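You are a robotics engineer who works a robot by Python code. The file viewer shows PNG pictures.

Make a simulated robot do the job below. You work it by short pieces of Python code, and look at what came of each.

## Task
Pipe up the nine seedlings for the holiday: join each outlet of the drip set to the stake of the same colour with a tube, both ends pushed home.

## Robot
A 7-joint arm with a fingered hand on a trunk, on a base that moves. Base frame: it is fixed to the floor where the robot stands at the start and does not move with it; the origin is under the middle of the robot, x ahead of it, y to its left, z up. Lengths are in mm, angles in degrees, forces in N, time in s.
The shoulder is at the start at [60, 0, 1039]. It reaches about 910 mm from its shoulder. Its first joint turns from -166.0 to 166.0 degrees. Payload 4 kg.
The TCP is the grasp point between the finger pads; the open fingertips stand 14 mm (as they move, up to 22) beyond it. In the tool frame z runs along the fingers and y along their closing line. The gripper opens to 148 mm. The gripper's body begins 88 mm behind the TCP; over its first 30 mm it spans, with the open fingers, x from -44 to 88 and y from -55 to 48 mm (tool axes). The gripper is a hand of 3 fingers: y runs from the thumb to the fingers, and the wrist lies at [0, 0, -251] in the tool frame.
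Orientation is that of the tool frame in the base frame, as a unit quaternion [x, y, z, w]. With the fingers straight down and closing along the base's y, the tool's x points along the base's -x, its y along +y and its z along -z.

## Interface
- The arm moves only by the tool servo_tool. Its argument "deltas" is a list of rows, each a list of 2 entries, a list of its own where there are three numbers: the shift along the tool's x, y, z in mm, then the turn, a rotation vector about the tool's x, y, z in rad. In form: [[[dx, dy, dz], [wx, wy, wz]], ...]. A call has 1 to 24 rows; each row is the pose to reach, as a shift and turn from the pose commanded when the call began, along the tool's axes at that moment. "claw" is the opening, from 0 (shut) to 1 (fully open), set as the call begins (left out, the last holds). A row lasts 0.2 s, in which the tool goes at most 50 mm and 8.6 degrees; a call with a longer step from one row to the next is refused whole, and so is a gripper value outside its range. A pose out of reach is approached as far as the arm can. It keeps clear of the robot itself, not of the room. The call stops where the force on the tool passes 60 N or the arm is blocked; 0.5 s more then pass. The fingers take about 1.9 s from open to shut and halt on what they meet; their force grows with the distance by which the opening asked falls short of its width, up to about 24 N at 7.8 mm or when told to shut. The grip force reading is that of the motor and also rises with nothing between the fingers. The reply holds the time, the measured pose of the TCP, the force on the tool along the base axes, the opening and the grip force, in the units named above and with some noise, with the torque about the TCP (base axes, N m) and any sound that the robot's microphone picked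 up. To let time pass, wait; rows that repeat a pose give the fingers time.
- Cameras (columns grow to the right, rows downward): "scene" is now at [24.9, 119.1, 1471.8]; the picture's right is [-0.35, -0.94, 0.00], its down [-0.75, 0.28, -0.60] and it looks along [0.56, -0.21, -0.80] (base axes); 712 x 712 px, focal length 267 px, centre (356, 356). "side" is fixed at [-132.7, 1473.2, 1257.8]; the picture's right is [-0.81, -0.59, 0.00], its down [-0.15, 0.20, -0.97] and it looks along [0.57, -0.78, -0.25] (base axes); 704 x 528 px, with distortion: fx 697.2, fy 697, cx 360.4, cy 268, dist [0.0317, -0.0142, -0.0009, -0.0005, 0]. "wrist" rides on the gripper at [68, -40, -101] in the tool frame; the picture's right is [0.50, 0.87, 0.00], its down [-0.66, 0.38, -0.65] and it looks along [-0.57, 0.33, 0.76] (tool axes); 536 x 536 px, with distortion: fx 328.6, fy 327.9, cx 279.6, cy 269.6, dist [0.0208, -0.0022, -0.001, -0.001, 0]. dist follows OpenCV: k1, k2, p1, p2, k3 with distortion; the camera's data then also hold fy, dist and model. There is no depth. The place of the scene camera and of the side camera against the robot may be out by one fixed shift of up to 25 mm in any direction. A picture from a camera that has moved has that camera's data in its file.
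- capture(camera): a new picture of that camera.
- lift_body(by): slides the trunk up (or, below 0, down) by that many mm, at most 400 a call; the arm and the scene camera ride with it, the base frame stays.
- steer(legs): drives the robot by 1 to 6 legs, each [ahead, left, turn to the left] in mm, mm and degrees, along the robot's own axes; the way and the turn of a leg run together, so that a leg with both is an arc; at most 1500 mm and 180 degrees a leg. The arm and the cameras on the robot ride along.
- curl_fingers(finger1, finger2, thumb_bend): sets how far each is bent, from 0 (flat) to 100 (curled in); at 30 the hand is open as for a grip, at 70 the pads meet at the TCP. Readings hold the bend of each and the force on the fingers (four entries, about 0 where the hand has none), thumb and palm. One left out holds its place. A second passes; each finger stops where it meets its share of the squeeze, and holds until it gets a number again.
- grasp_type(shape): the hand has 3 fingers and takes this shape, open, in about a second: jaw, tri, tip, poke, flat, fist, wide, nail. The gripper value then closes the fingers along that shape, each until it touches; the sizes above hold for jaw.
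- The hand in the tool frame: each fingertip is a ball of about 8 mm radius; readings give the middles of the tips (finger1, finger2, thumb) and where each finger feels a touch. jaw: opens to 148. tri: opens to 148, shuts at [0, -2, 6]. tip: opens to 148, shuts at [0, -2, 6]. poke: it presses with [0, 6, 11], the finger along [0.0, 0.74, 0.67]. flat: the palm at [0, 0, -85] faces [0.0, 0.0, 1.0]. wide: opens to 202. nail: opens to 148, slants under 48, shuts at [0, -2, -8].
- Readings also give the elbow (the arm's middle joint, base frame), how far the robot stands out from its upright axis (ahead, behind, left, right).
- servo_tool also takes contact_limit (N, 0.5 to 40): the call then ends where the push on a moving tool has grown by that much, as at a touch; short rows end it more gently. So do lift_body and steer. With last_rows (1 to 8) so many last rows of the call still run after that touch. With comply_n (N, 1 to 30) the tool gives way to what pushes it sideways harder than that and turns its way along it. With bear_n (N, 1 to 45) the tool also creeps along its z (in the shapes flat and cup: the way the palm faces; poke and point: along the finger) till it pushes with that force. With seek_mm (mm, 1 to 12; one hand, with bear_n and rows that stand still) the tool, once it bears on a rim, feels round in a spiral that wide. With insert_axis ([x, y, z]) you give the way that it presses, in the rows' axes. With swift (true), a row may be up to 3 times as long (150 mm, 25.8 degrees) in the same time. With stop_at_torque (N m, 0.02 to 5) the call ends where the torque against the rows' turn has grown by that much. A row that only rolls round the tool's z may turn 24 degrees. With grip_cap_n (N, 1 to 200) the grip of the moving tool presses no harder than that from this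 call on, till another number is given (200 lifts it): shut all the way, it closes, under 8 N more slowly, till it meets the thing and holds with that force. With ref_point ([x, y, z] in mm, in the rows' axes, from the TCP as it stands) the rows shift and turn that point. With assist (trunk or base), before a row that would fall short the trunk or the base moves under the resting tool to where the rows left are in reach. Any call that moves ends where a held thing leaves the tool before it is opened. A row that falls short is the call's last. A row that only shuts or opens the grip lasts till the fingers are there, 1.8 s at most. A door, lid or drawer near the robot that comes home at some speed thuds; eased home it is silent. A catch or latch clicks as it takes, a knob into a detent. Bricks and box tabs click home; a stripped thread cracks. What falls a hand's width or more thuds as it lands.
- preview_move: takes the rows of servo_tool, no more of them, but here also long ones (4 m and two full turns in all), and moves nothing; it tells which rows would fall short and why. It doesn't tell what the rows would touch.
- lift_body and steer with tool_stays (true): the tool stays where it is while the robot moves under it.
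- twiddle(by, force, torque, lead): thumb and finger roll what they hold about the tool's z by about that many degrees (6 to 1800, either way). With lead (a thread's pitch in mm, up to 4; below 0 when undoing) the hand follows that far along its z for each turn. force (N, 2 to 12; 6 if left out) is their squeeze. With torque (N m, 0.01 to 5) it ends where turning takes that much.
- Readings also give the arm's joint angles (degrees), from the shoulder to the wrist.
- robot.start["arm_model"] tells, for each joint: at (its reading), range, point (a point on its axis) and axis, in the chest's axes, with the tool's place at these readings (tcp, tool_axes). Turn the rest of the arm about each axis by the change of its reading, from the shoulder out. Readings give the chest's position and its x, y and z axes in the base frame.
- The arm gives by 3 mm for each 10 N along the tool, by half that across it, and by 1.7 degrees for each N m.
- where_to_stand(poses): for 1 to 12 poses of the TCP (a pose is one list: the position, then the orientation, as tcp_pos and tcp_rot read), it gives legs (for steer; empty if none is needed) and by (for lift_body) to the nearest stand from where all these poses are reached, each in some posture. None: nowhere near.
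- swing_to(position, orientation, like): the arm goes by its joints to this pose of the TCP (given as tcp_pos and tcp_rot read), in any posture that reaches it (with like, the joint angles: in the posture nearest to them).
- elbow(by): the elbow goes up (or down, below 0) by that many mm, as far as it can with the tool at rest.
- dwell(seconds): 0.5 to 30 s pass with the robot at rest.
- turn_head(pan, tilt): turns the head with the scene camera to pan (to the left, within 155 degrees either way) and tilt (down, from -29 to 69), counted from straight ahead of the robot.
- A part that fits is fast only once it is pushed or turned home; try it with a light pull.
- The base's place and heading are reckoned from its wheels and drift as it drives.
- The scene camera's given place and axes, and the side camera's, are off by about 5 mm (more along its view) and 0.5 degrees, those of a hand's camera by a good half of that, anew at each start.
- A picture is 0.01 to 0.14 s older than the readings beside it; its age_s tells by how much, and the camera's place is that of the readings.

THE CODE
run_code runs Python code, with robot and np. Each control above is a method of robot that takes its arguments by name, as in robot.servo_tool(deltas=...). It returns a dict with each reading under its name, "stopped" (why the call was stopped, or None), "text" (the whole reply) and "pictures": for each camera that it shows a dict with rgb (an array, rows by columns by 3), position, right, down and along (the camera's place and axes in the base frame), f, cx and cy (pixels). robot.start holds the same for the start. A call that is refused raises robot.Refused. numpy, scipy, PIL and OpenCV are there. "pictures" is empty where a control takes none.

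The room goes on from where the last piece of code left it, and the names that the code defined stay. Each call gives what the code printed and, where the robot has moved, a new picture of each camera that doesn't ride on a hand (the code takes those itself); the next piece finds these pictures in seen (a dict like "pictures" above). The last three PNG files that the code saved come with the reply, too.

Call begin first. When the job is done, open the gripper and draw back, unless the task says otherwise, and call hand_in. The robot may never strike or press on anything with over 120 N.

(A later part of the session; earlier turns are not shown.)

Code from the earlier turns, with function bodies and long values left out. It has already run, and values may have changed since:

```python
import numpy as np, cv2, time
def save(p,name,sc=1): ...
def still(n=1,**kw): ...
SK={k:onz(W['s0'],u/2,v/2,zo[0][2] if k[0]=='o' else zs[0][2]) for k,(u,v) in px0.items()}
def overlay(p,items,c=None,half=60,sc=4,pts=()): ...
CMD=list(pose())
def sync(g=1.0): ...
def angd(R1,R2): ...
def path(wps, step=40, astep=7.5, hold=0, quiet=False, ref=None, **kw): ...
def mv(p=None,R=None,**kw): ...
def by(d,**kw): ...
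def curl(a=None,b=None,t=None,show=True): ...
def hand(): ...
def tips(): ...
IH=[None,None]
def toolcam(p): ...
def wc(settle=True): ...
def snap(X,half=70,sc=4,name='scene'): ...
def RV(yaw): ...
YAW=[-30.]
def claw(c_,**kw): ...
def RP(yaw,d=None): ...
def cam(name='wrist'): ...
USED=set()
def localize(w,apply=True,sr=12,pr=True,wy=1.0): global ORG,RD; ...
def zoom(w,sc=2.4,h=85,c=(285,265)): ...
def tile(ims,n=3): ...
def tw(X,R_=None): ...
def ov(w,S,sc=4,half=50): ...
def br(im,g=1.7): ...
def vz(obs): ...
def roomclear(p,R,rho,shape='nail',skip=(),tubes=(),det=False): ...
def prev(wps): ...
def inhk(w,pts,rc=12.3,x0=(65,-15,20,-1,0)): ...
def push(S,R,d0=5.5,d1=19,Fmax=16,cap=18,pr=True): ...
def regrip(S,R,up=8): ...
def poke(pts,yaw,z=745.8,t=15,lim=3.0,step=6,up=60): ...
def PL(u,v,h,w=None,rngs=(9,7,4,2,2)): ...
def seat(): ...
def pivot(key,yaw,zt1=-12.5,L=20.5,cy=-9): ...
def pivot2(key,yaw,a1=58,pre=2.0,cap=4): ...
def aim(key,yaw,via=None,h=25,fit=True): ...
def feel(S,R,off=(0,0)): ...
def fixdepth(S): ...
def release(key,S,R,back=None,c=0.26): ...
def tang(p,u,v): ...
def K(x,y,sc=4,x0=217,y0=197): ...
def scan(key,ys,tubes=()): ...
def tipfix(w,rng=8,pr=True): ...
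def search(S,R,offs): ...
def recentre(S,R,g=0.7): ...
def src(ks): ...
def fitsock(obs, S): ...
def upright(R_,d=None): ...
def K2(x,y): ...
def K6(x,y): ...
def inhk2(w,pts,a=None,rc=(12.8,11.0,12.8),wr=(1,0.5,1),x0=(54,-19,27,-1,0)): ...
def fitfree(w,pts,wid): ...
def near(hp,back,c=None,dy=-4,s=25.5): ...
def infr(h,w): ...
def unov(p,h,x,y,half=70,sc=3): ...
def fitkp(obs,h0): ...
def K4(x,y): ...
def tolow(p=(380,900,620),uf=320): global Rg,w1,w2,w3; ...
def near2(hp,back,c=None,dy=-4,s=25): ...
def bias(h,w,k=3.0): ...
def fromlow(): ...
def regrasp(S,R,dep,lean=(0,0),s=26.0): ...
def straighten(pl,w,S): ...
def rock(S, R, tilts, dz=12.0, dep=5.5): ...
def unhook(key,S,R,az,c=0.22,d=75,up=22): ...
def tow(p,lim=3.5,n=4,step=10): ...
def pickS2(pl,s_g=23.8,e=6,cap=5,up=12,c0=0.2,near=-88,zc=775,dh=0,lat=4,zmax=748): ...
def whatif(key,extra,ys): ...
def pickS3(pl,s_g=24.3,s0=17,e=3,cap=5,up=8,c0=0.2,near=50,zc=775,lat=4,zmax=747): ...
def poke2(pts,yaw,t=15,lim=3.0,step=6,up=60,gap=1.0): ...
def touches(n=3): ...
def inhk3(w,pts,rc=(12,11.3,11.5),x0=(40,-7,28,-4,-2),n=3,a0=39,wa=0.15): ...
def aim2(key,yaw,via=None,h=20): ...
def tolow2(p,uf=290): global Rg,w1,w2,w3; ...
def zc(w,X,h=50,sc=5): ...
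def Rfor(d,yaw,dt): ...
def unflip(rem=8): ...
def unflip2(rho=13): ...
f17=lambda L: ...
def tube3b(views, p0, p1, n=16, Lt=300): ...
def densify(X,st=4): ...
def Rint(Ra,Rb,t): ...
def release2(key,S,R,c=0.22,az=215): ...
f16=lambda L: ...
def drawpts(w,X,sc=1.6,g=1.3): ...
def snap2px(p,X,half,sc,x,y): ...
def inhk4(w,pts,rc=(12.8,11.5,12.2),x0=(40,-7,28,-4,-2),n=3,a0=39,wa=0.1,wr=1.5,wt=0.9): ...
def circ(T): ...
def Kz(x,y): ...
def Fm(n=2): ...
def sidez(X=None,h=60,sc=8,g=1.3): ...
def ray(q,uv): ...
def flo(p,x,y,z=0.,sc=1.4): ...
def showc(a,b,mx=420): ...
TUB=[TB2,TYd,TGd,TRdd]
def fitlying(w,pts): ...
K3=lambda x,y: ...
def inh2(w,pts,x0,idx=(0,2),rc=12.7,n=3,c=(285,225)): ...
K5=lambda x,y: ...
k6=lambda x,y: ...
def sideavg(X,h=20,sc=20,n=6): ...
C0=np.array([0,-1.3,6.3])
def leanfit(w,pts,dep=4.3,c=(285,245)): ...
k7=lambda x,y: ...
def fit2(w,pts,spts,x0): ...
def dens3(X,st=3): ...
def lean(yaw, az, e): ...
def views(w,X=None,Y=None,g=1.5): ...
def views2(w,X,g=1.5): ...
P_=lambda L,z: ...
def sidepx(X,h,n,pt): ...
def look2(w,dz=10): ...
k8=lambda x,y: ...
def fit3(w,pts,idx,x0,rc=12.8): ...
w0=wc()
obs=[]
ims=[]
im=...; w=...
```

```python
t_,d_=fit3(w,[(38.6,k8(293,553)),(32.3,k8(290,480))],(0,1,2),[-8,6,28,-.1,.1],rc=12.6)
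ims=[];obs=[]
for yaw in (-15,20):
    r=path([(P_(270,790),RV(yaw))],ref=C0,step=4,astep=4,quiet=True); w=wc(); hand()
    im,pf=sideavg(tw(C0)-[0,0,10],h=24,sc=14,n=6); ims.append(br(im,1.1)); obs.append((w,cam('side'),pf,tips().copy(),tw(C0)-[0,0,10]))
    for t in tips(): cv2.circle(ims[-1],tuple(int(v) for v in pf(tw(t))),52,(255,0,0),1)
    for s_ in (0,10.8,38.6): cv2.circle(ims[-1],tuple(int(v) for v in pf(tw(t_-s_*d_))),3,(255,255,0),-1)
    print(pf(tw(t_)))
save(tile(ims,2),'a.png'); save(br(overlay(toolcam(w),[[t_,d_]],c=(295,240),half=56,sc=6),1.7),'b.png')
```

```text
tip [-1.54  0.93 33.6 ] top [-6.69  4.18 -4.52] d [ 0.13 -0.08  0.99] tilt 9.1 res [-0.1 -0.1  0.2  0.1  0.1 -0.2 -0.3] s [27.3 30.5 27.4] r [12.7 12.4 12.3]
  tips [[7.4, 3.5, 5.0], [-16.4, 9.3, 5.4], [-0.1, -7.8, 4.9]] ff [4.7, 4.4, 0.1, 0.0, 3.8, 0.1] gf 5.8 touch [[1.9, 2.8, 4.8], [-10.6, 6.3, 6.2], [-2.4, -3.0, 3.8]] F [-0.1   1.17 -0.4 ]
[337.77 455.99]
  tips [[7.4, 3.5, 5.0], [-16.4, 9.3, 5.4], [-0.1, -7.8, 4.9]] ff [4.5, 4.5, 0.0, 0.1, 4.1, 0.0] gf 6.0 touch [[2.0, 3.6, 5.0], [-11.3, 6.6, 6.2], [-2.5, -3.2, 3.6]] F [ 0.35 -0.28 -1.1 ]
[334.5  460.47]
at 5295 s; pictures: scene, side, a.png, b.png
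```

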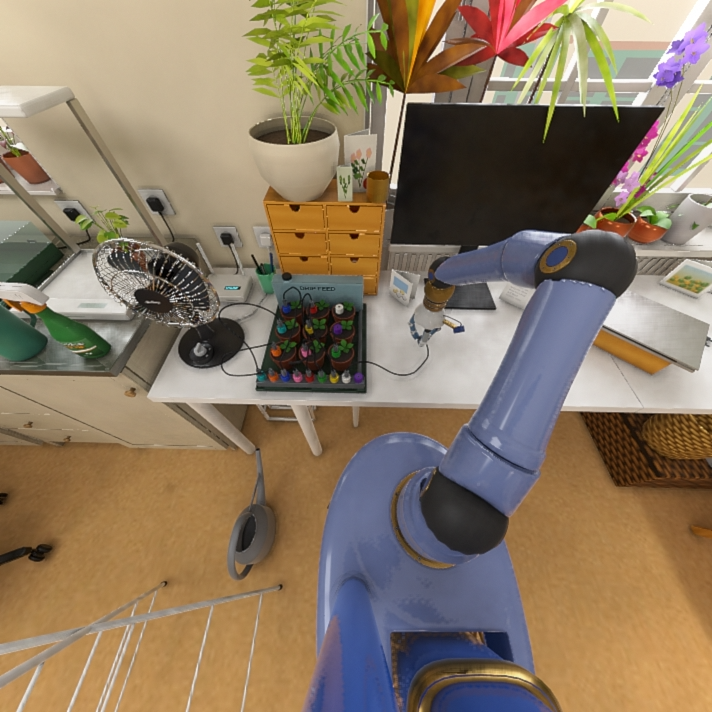

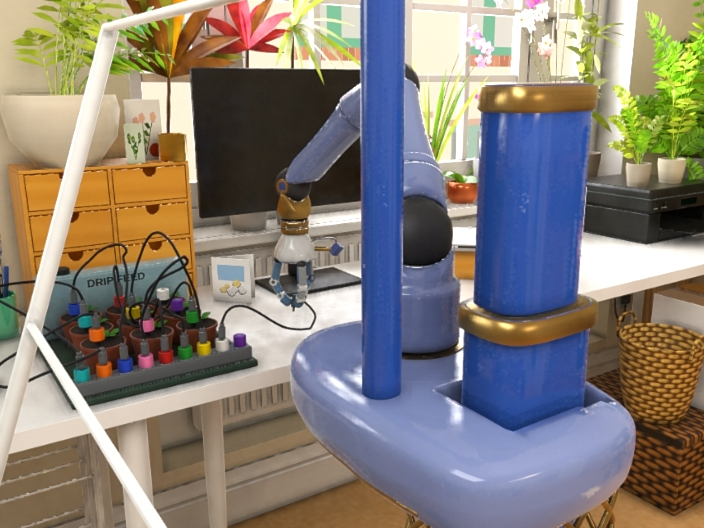

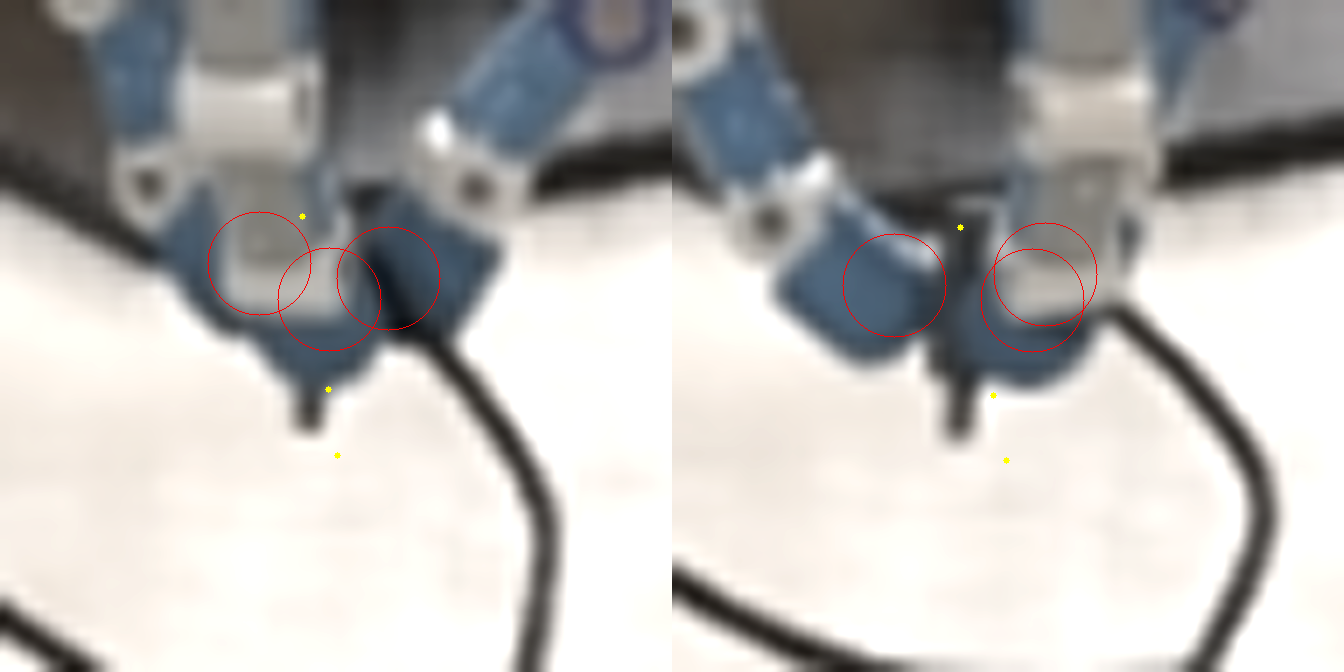

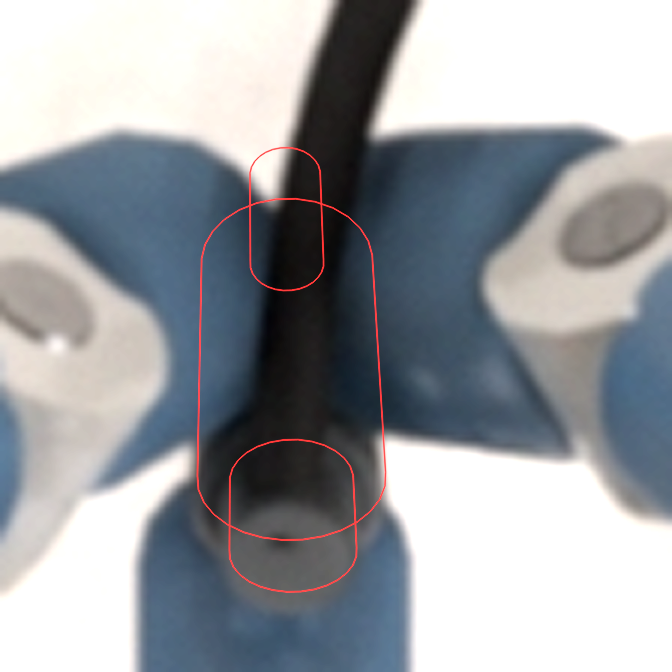

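```python
IH[0]=np.array([-6.2,4.0,28.7]); IH[1]=np.array([-0.04,0.025,1.0]); IH[1]/=np.linalg.norm(IH[1])
S=SK['s_white']; YAW[0]=25; R=RP(25)
print(roomclear(S-[0,0,11]-R@IH[0],R,(9,17,9),'tri',('s_white',),TUB))
r=path([((680,680,860),RV(20)),((715,790,890),RV(25)),(S+[0,-45,45],R)],ref=IH[0],step=12,contact_limit=4,quiet=True)
w=wc(); localize(w); hand()
save(views2(w,(660,860,850)),'a.png',1.1)
```

```text
(30.7, 'tank', 21)
loc n 1 shift [-0.02 -0.46 -0.   -0.  ] res 0.0
  tips [[7.4, 3.5, 5.0], [-16.4, 9.3, 5.4], [-0.1, -7.8, 4.9]] ff [5.8, 6.6, 0.0, 0.0, 4.7, 0.0] gf 8.1 touch [[2.9, 3.0, 4.5], [-10.9, 5.6, 5.7], [-1.7, -3.3, 5.0]] F [ 0.32  0.26 -0.2 ]
at 5308 s; pictures: scene, side, a.png
```

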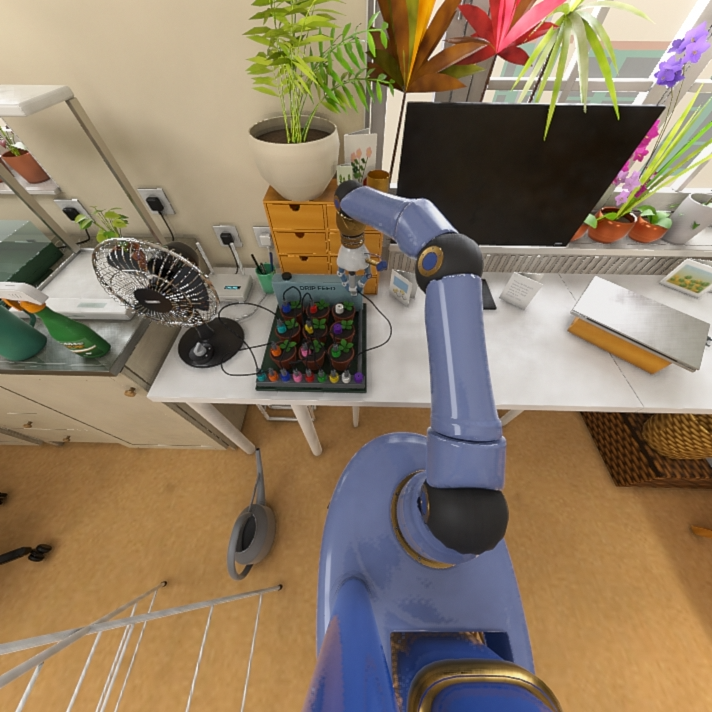

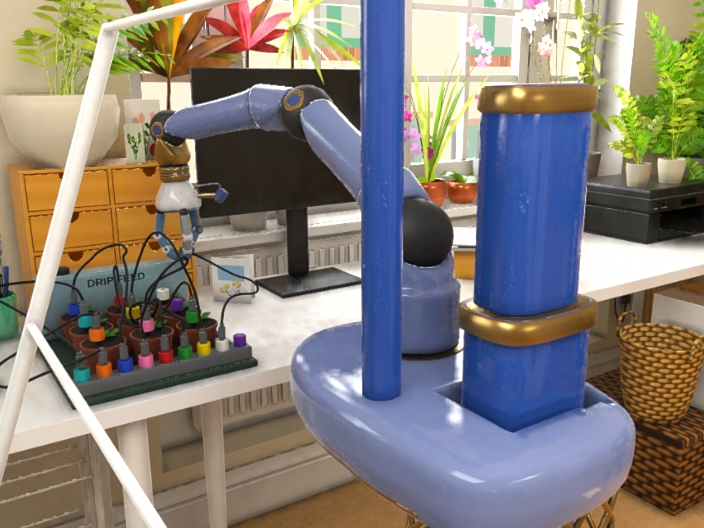

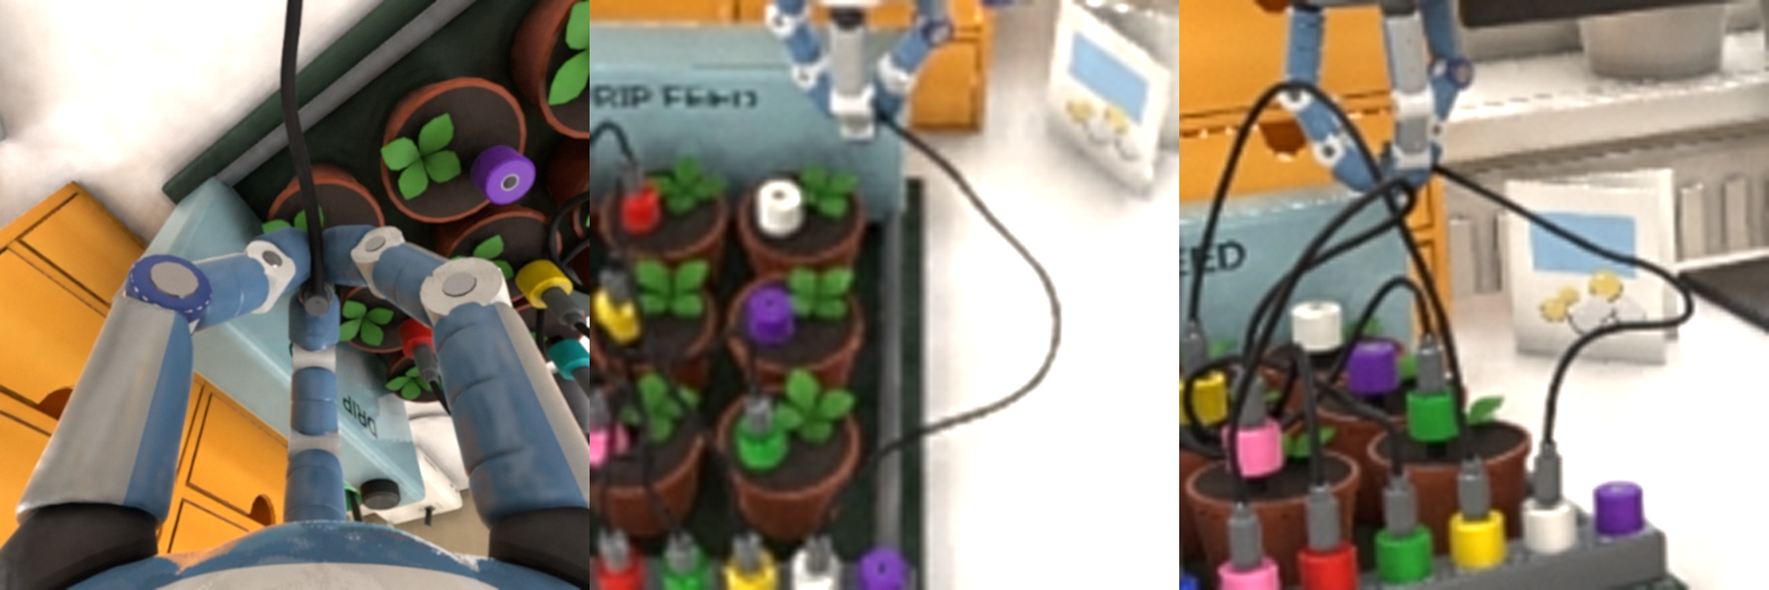

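```python
mv(S+[14,2,22],R,ref=IH[0],step=10,quiet=True); w0=wc(); localize(w0)
mv(S+[0,0,5],R,ref=IH[0],step=4,quiet=True); w=wc(); hand(); print(tw(IH[0])-S)
im,pf=sideavg(S+[0,0,10],h=20,sc=16,n=6); print(pf(S),pf(tw(IH[0])))
save(tile([br(im,1.3),cv2.resize(br(ov(w,S,6,50),1.4),(640,640))],2),'a.png'); save(br(ov(w0,S,5,70),1.4),'b.png')
```

```text
loc n 2 shift [-1.1  -0.02 -0.85  0.21] res 0.13
  tips [[7.4, 3.5, 5.0], [-16.4, 9.3, 5.4], [-0.1, -7.8, 4.9]] ff [5.9, 6.8, 0.0, 0.0, 4.7, 0.0] gf 8.1 touch [[1.6, 2.5, 4.0], [-10.7, 6.9, 6.2], [-2.2, -3.2, 5.2]] F [ 0.03 -0.31  0.2 ]
[0.53 0.08 5.92]
[347.72 417.77] [342.18 372.95]
at 5313 s; pictures: scene, side, a.png, b.png
```

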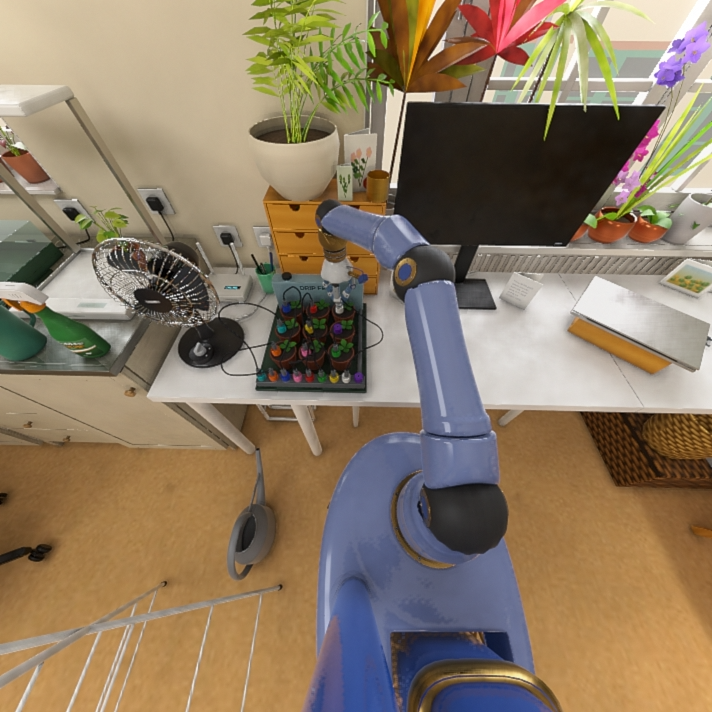

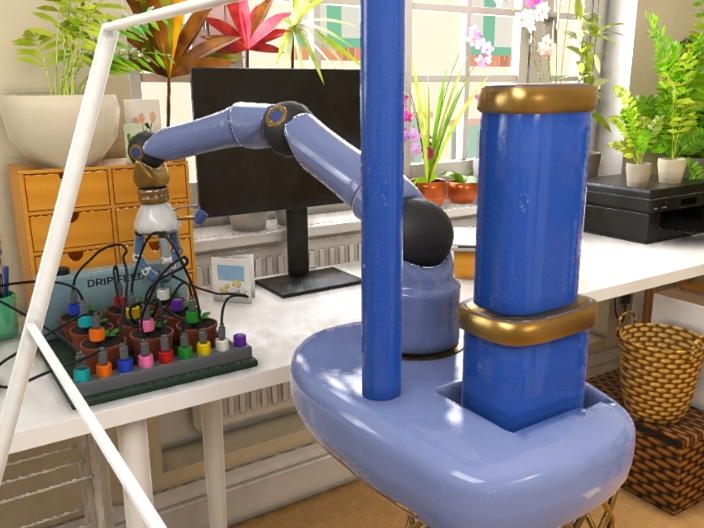

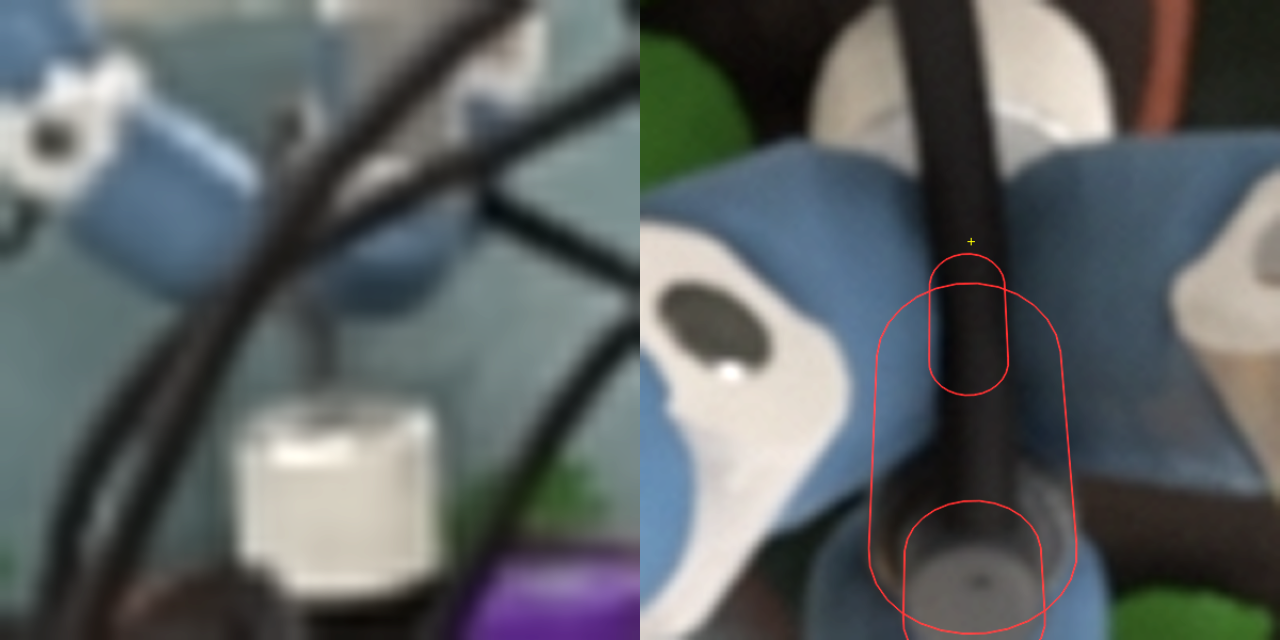

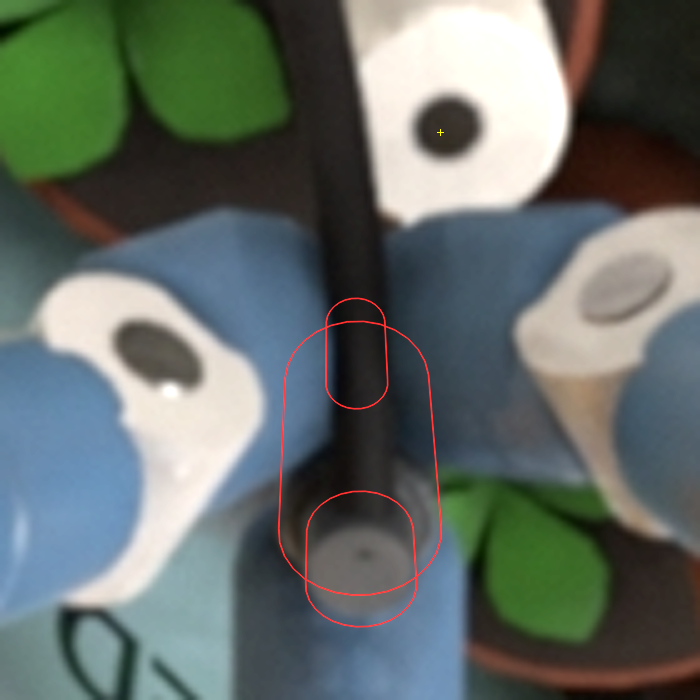

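```python
IH[0]=IH[0]-R.T@np.array([-0.8,-1.8,0])
mv(S+[0,0,3],R,ref=IH[0],step=2,quiet=True); F0=Fm()
r=mv(S+[0,0,-8],R,ref=IH[0],step=0.8,contact_limit=3.0,quiet=True); print('tip',tw(IH[0])-S,F0,Fm(3)); hand(); w=wc()
im,pf=sideavg(S+[0,0,10],h=20,sc=16,n=6)
save(tile([br(im,1.3),cv2.resize(br(ov(w,S,6,50),1.4),(640,640))],2),'a.png')
```

```text
t 5316.6 pos [726.   913.28 865.36] F [0.48 0.88 1.6 ] w 8.9 gf 7.8 q [-3, 60, 38, 55, -35, 77, -79] stop stopped in row 9: the force on the tool changed by as much as was asked; the commanded pose now lies on the row's line, as far along as the tool got 
tip [-0.65  0.2  -2.38] [-0.03  0.43 -0.2 ] [0.9  1.8  0.87]
  tips [[7.4, 3.5, 5.0], [-15.9, 9.3, 5.3], [-0.1, -7.8, 4.9]] ff [6.0, 8.1, 0.1, 0.0, 4.2, 0.1] gf 7.9 touch [[2.0, 2.5, 3.8], [-10.6, 6.8, 6.5], [-2.3, -3.9, 3.8]] F [1.63 1.96 1.2 ]
at 5319 s; pictures: scene, side, a.png
```

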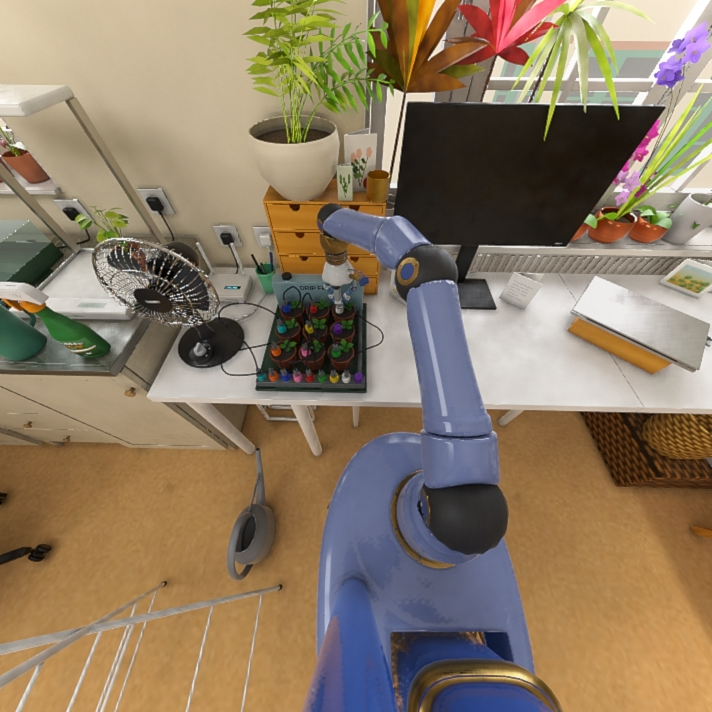

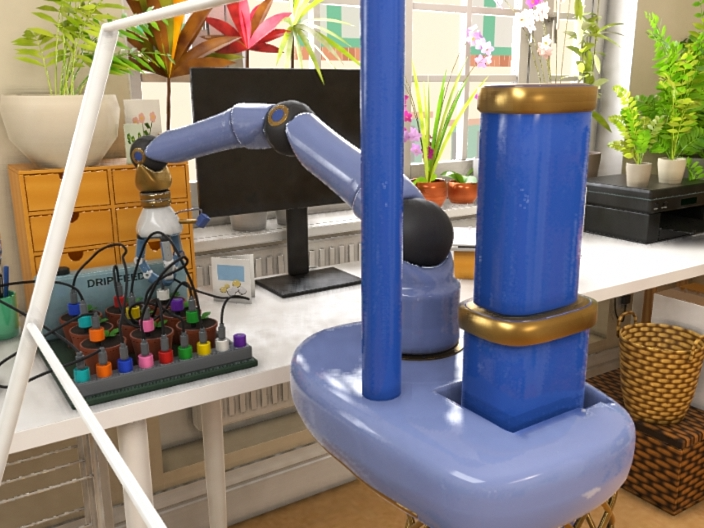

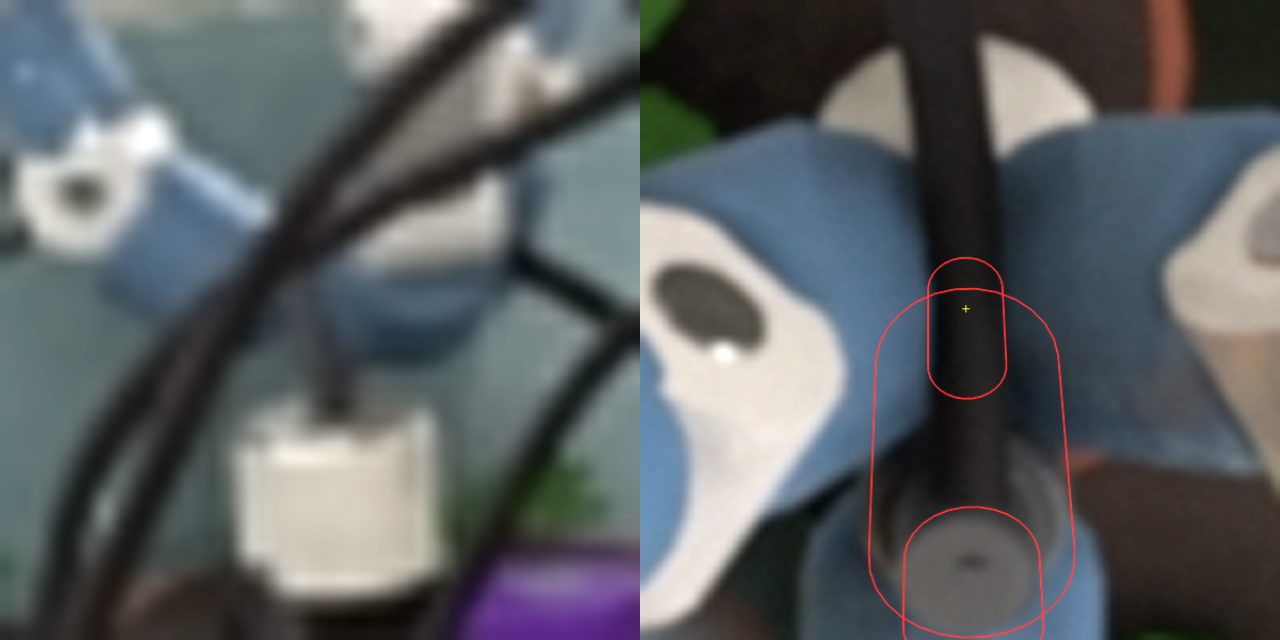

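```python
for k in range(3):
    F=Fm(3)-F0*0.5; print(F)
    if np.hypot(F[0],F[1])<0.7: break
    mv(CMD[0]+np.r_[0.55*F[:2],0],step=1,quiet=True)
IH[0]=CMD[1].T@(S-[0,0,3.5]-CMD[0]); print(IH[0],angd(CMD[1],R))
ok=push(S,CMD[1].copy(),d0=5,cap=16)
w=wc(); im,pf=sideavg(S+[0,0,10],h=20,sc=16,n=4)
save(tile([br(im,1.3),cv2.resize(br(ov(w,S,6,50),1.4),(640,640))],2),'a.png')
```

```text
[0.31 1.06 1.33]
[-0.07 -0.43  1.17]
[-7.99  4.79 30.23] 0.2541688960985368
['heard: snap']
snap [(5.0, -2.8, 2.1), (6.5, -5.6, 3.9), (8.0, -6.3, 2.9), (9.5, -6.3, 7.2), (11.0, -8.7, 8.4), (12.5, -8.9, 9.4), (14.0, -7.4, 10.2), (15.5, -7.9, 13.3), (17.0, -12.2, 8.2), (18.5, -12.7, 11.0)] F [ 0.61  0.83 11.  ]
  tips [[5.9, 2.0, 4.0], [-15.6, 8.9, 4.5], [-0.3, -7.5, 3.8]] ff [13.2, 16.6, 0.0, 0.1, 11.5, 0.0] gf 16.7 touch [[0.6, 2.9, 3.7], [-10.6, 7.1, 5.3], [-2.3, -1.8, 3.1]] F [ 0.61  0.83 11.  ]
at 5329 s; pictures: scene, side, a.png
```

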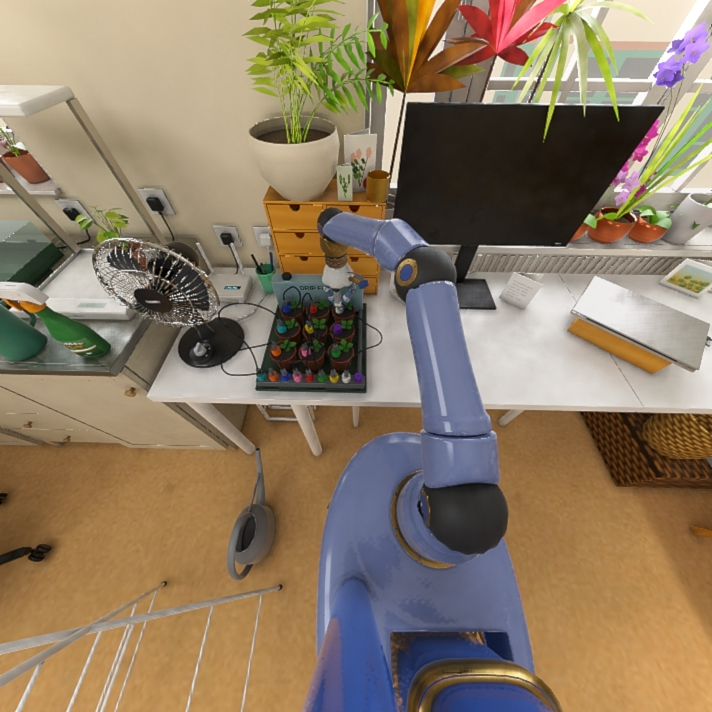

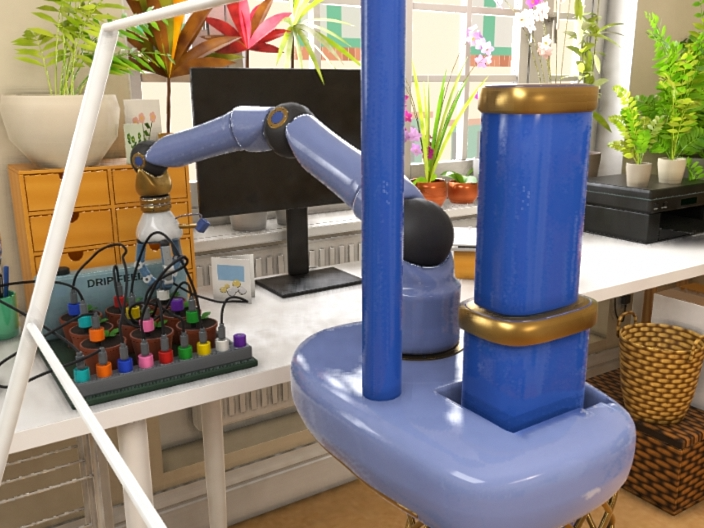

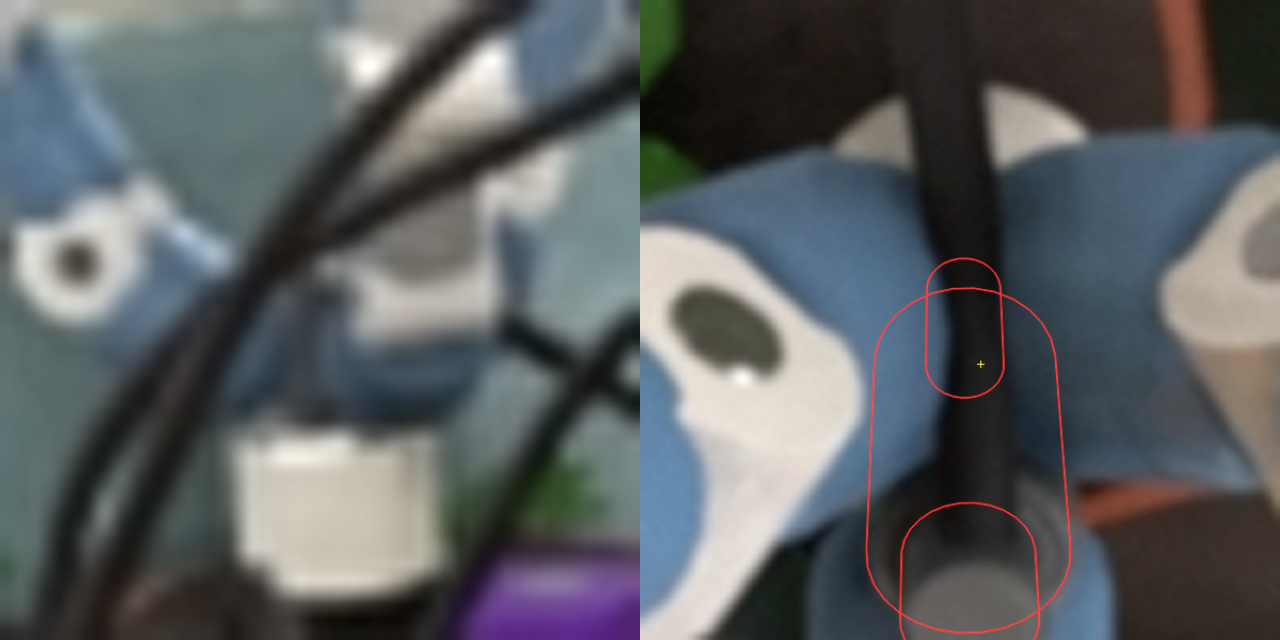

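```python
R=CMD[1].copy()
mv(S+[0,0,-13],R,ref=IH[0],step=2,hold=1,quiet=True); print(Fm(1))
claw(0.22,grip_cap_n=200); sync(); USED.add('s_white'); w0=wc(False)
r=by([0,0,45],step=6,contact_limit=3,quiet=True); w=wc(); hand()
im,pf=sideavg(S+[0,0,20],h=32,sc=10,n=3)
save(tile([br(im,1.3),cv2.resize(br(zoom(w0,3,100,(285,225)),1.4),(640,640))],2),'a.png'); save(br(w['rgb'],1.4),'b.png',1.6)
```

```text
[2.27 2.25 4.  ]
  tips [[21.3, 12.8, 5.6], [-21.3, 12.0, 6.0], [-0.2, -24.5, 6.1]] ff [0.0, 0.0, 0.0, 0.0, 0.0, 0.0] gf 0.1 touch None F [-0.46 -0.43  0.5 ]
at 5336 s; pictures: scene, side, a.png, b.png
```

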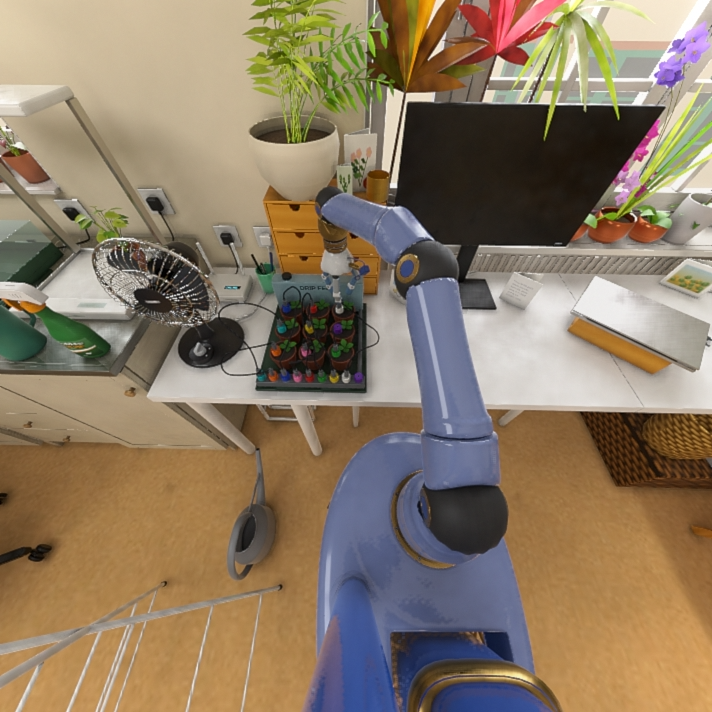

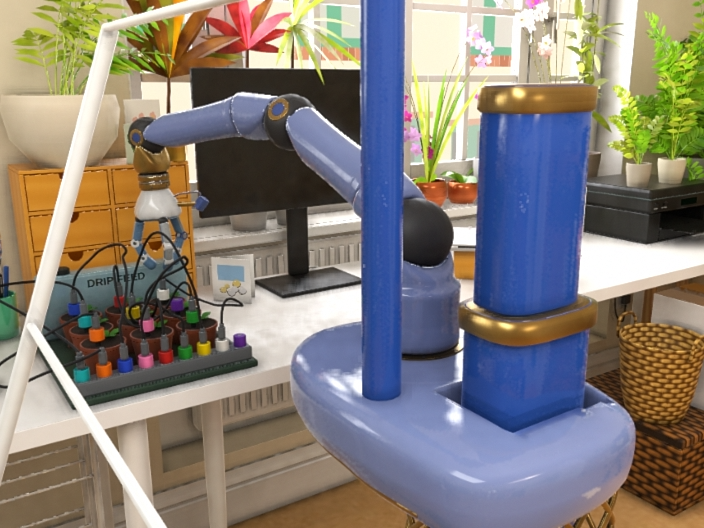

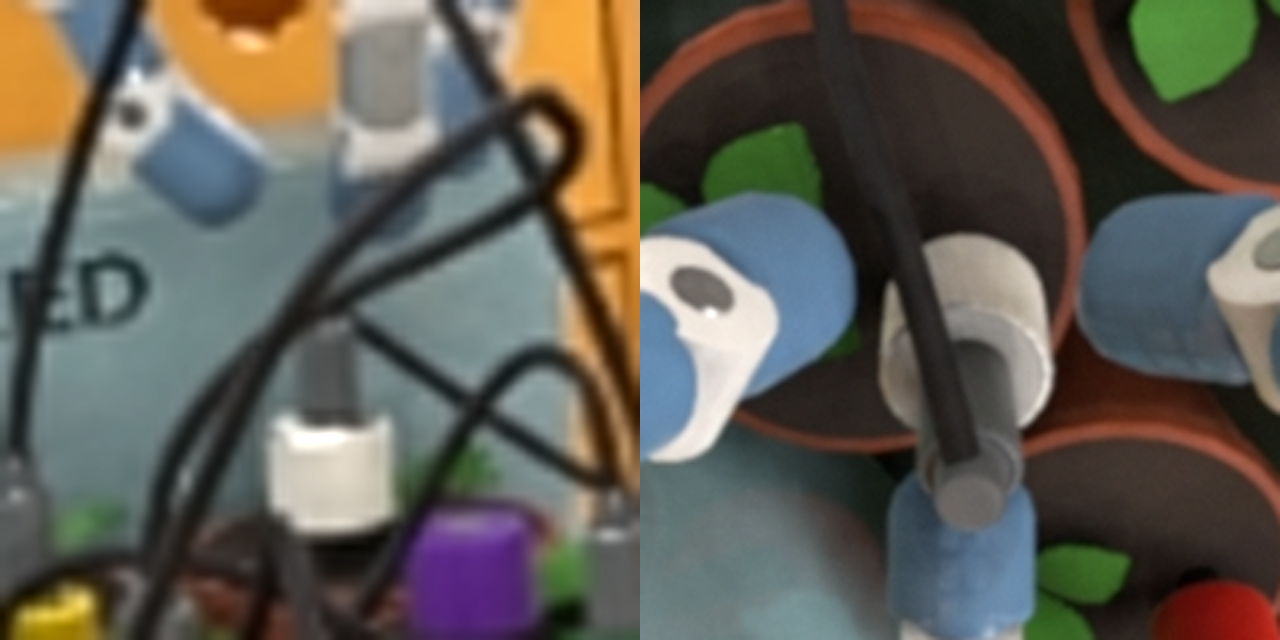

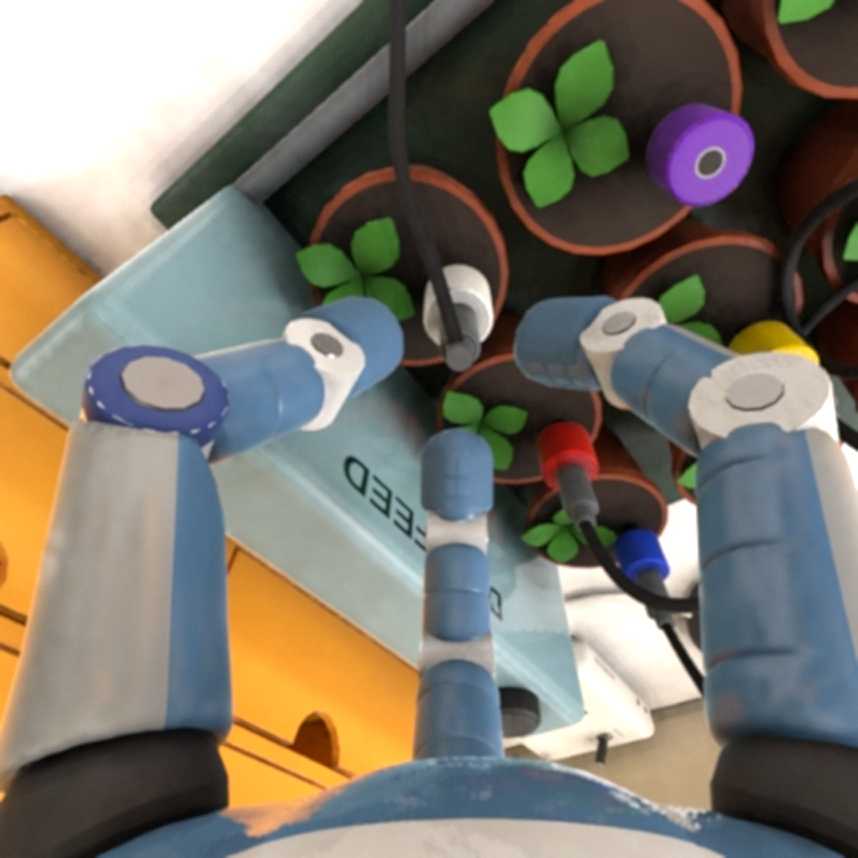

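```python
r=path([((715,860,930),RV(25)),((660,800,980),RV(25))],step=15,contact_limit=4,quiet=True)
mv((620,790,990),RV(60),step=25,quiet=True,claw=0.6); w1=wc(); localize(w1,apply=False)
mv((540,790,960),RV(60),step=25,quiet=True); w2=wc(); localize(w2)
save(br(w1['rgb'],1.4),'a.png',1.8); save(br(w2['rgb'],1.4),'b.png',1.8); save(br(snap(np.array([600,840,830.]),80,6,'side'),1.2),'c.png')
```

```text
loc n 1 shift [0.44 1.95 0.   0.  ] res 0.0
loc n 2 shift [ 1.96  0.23  1.21 -0.41] res 0.25
at 5346 s; pictures: scene, side, a.png, b.png, c.png
```

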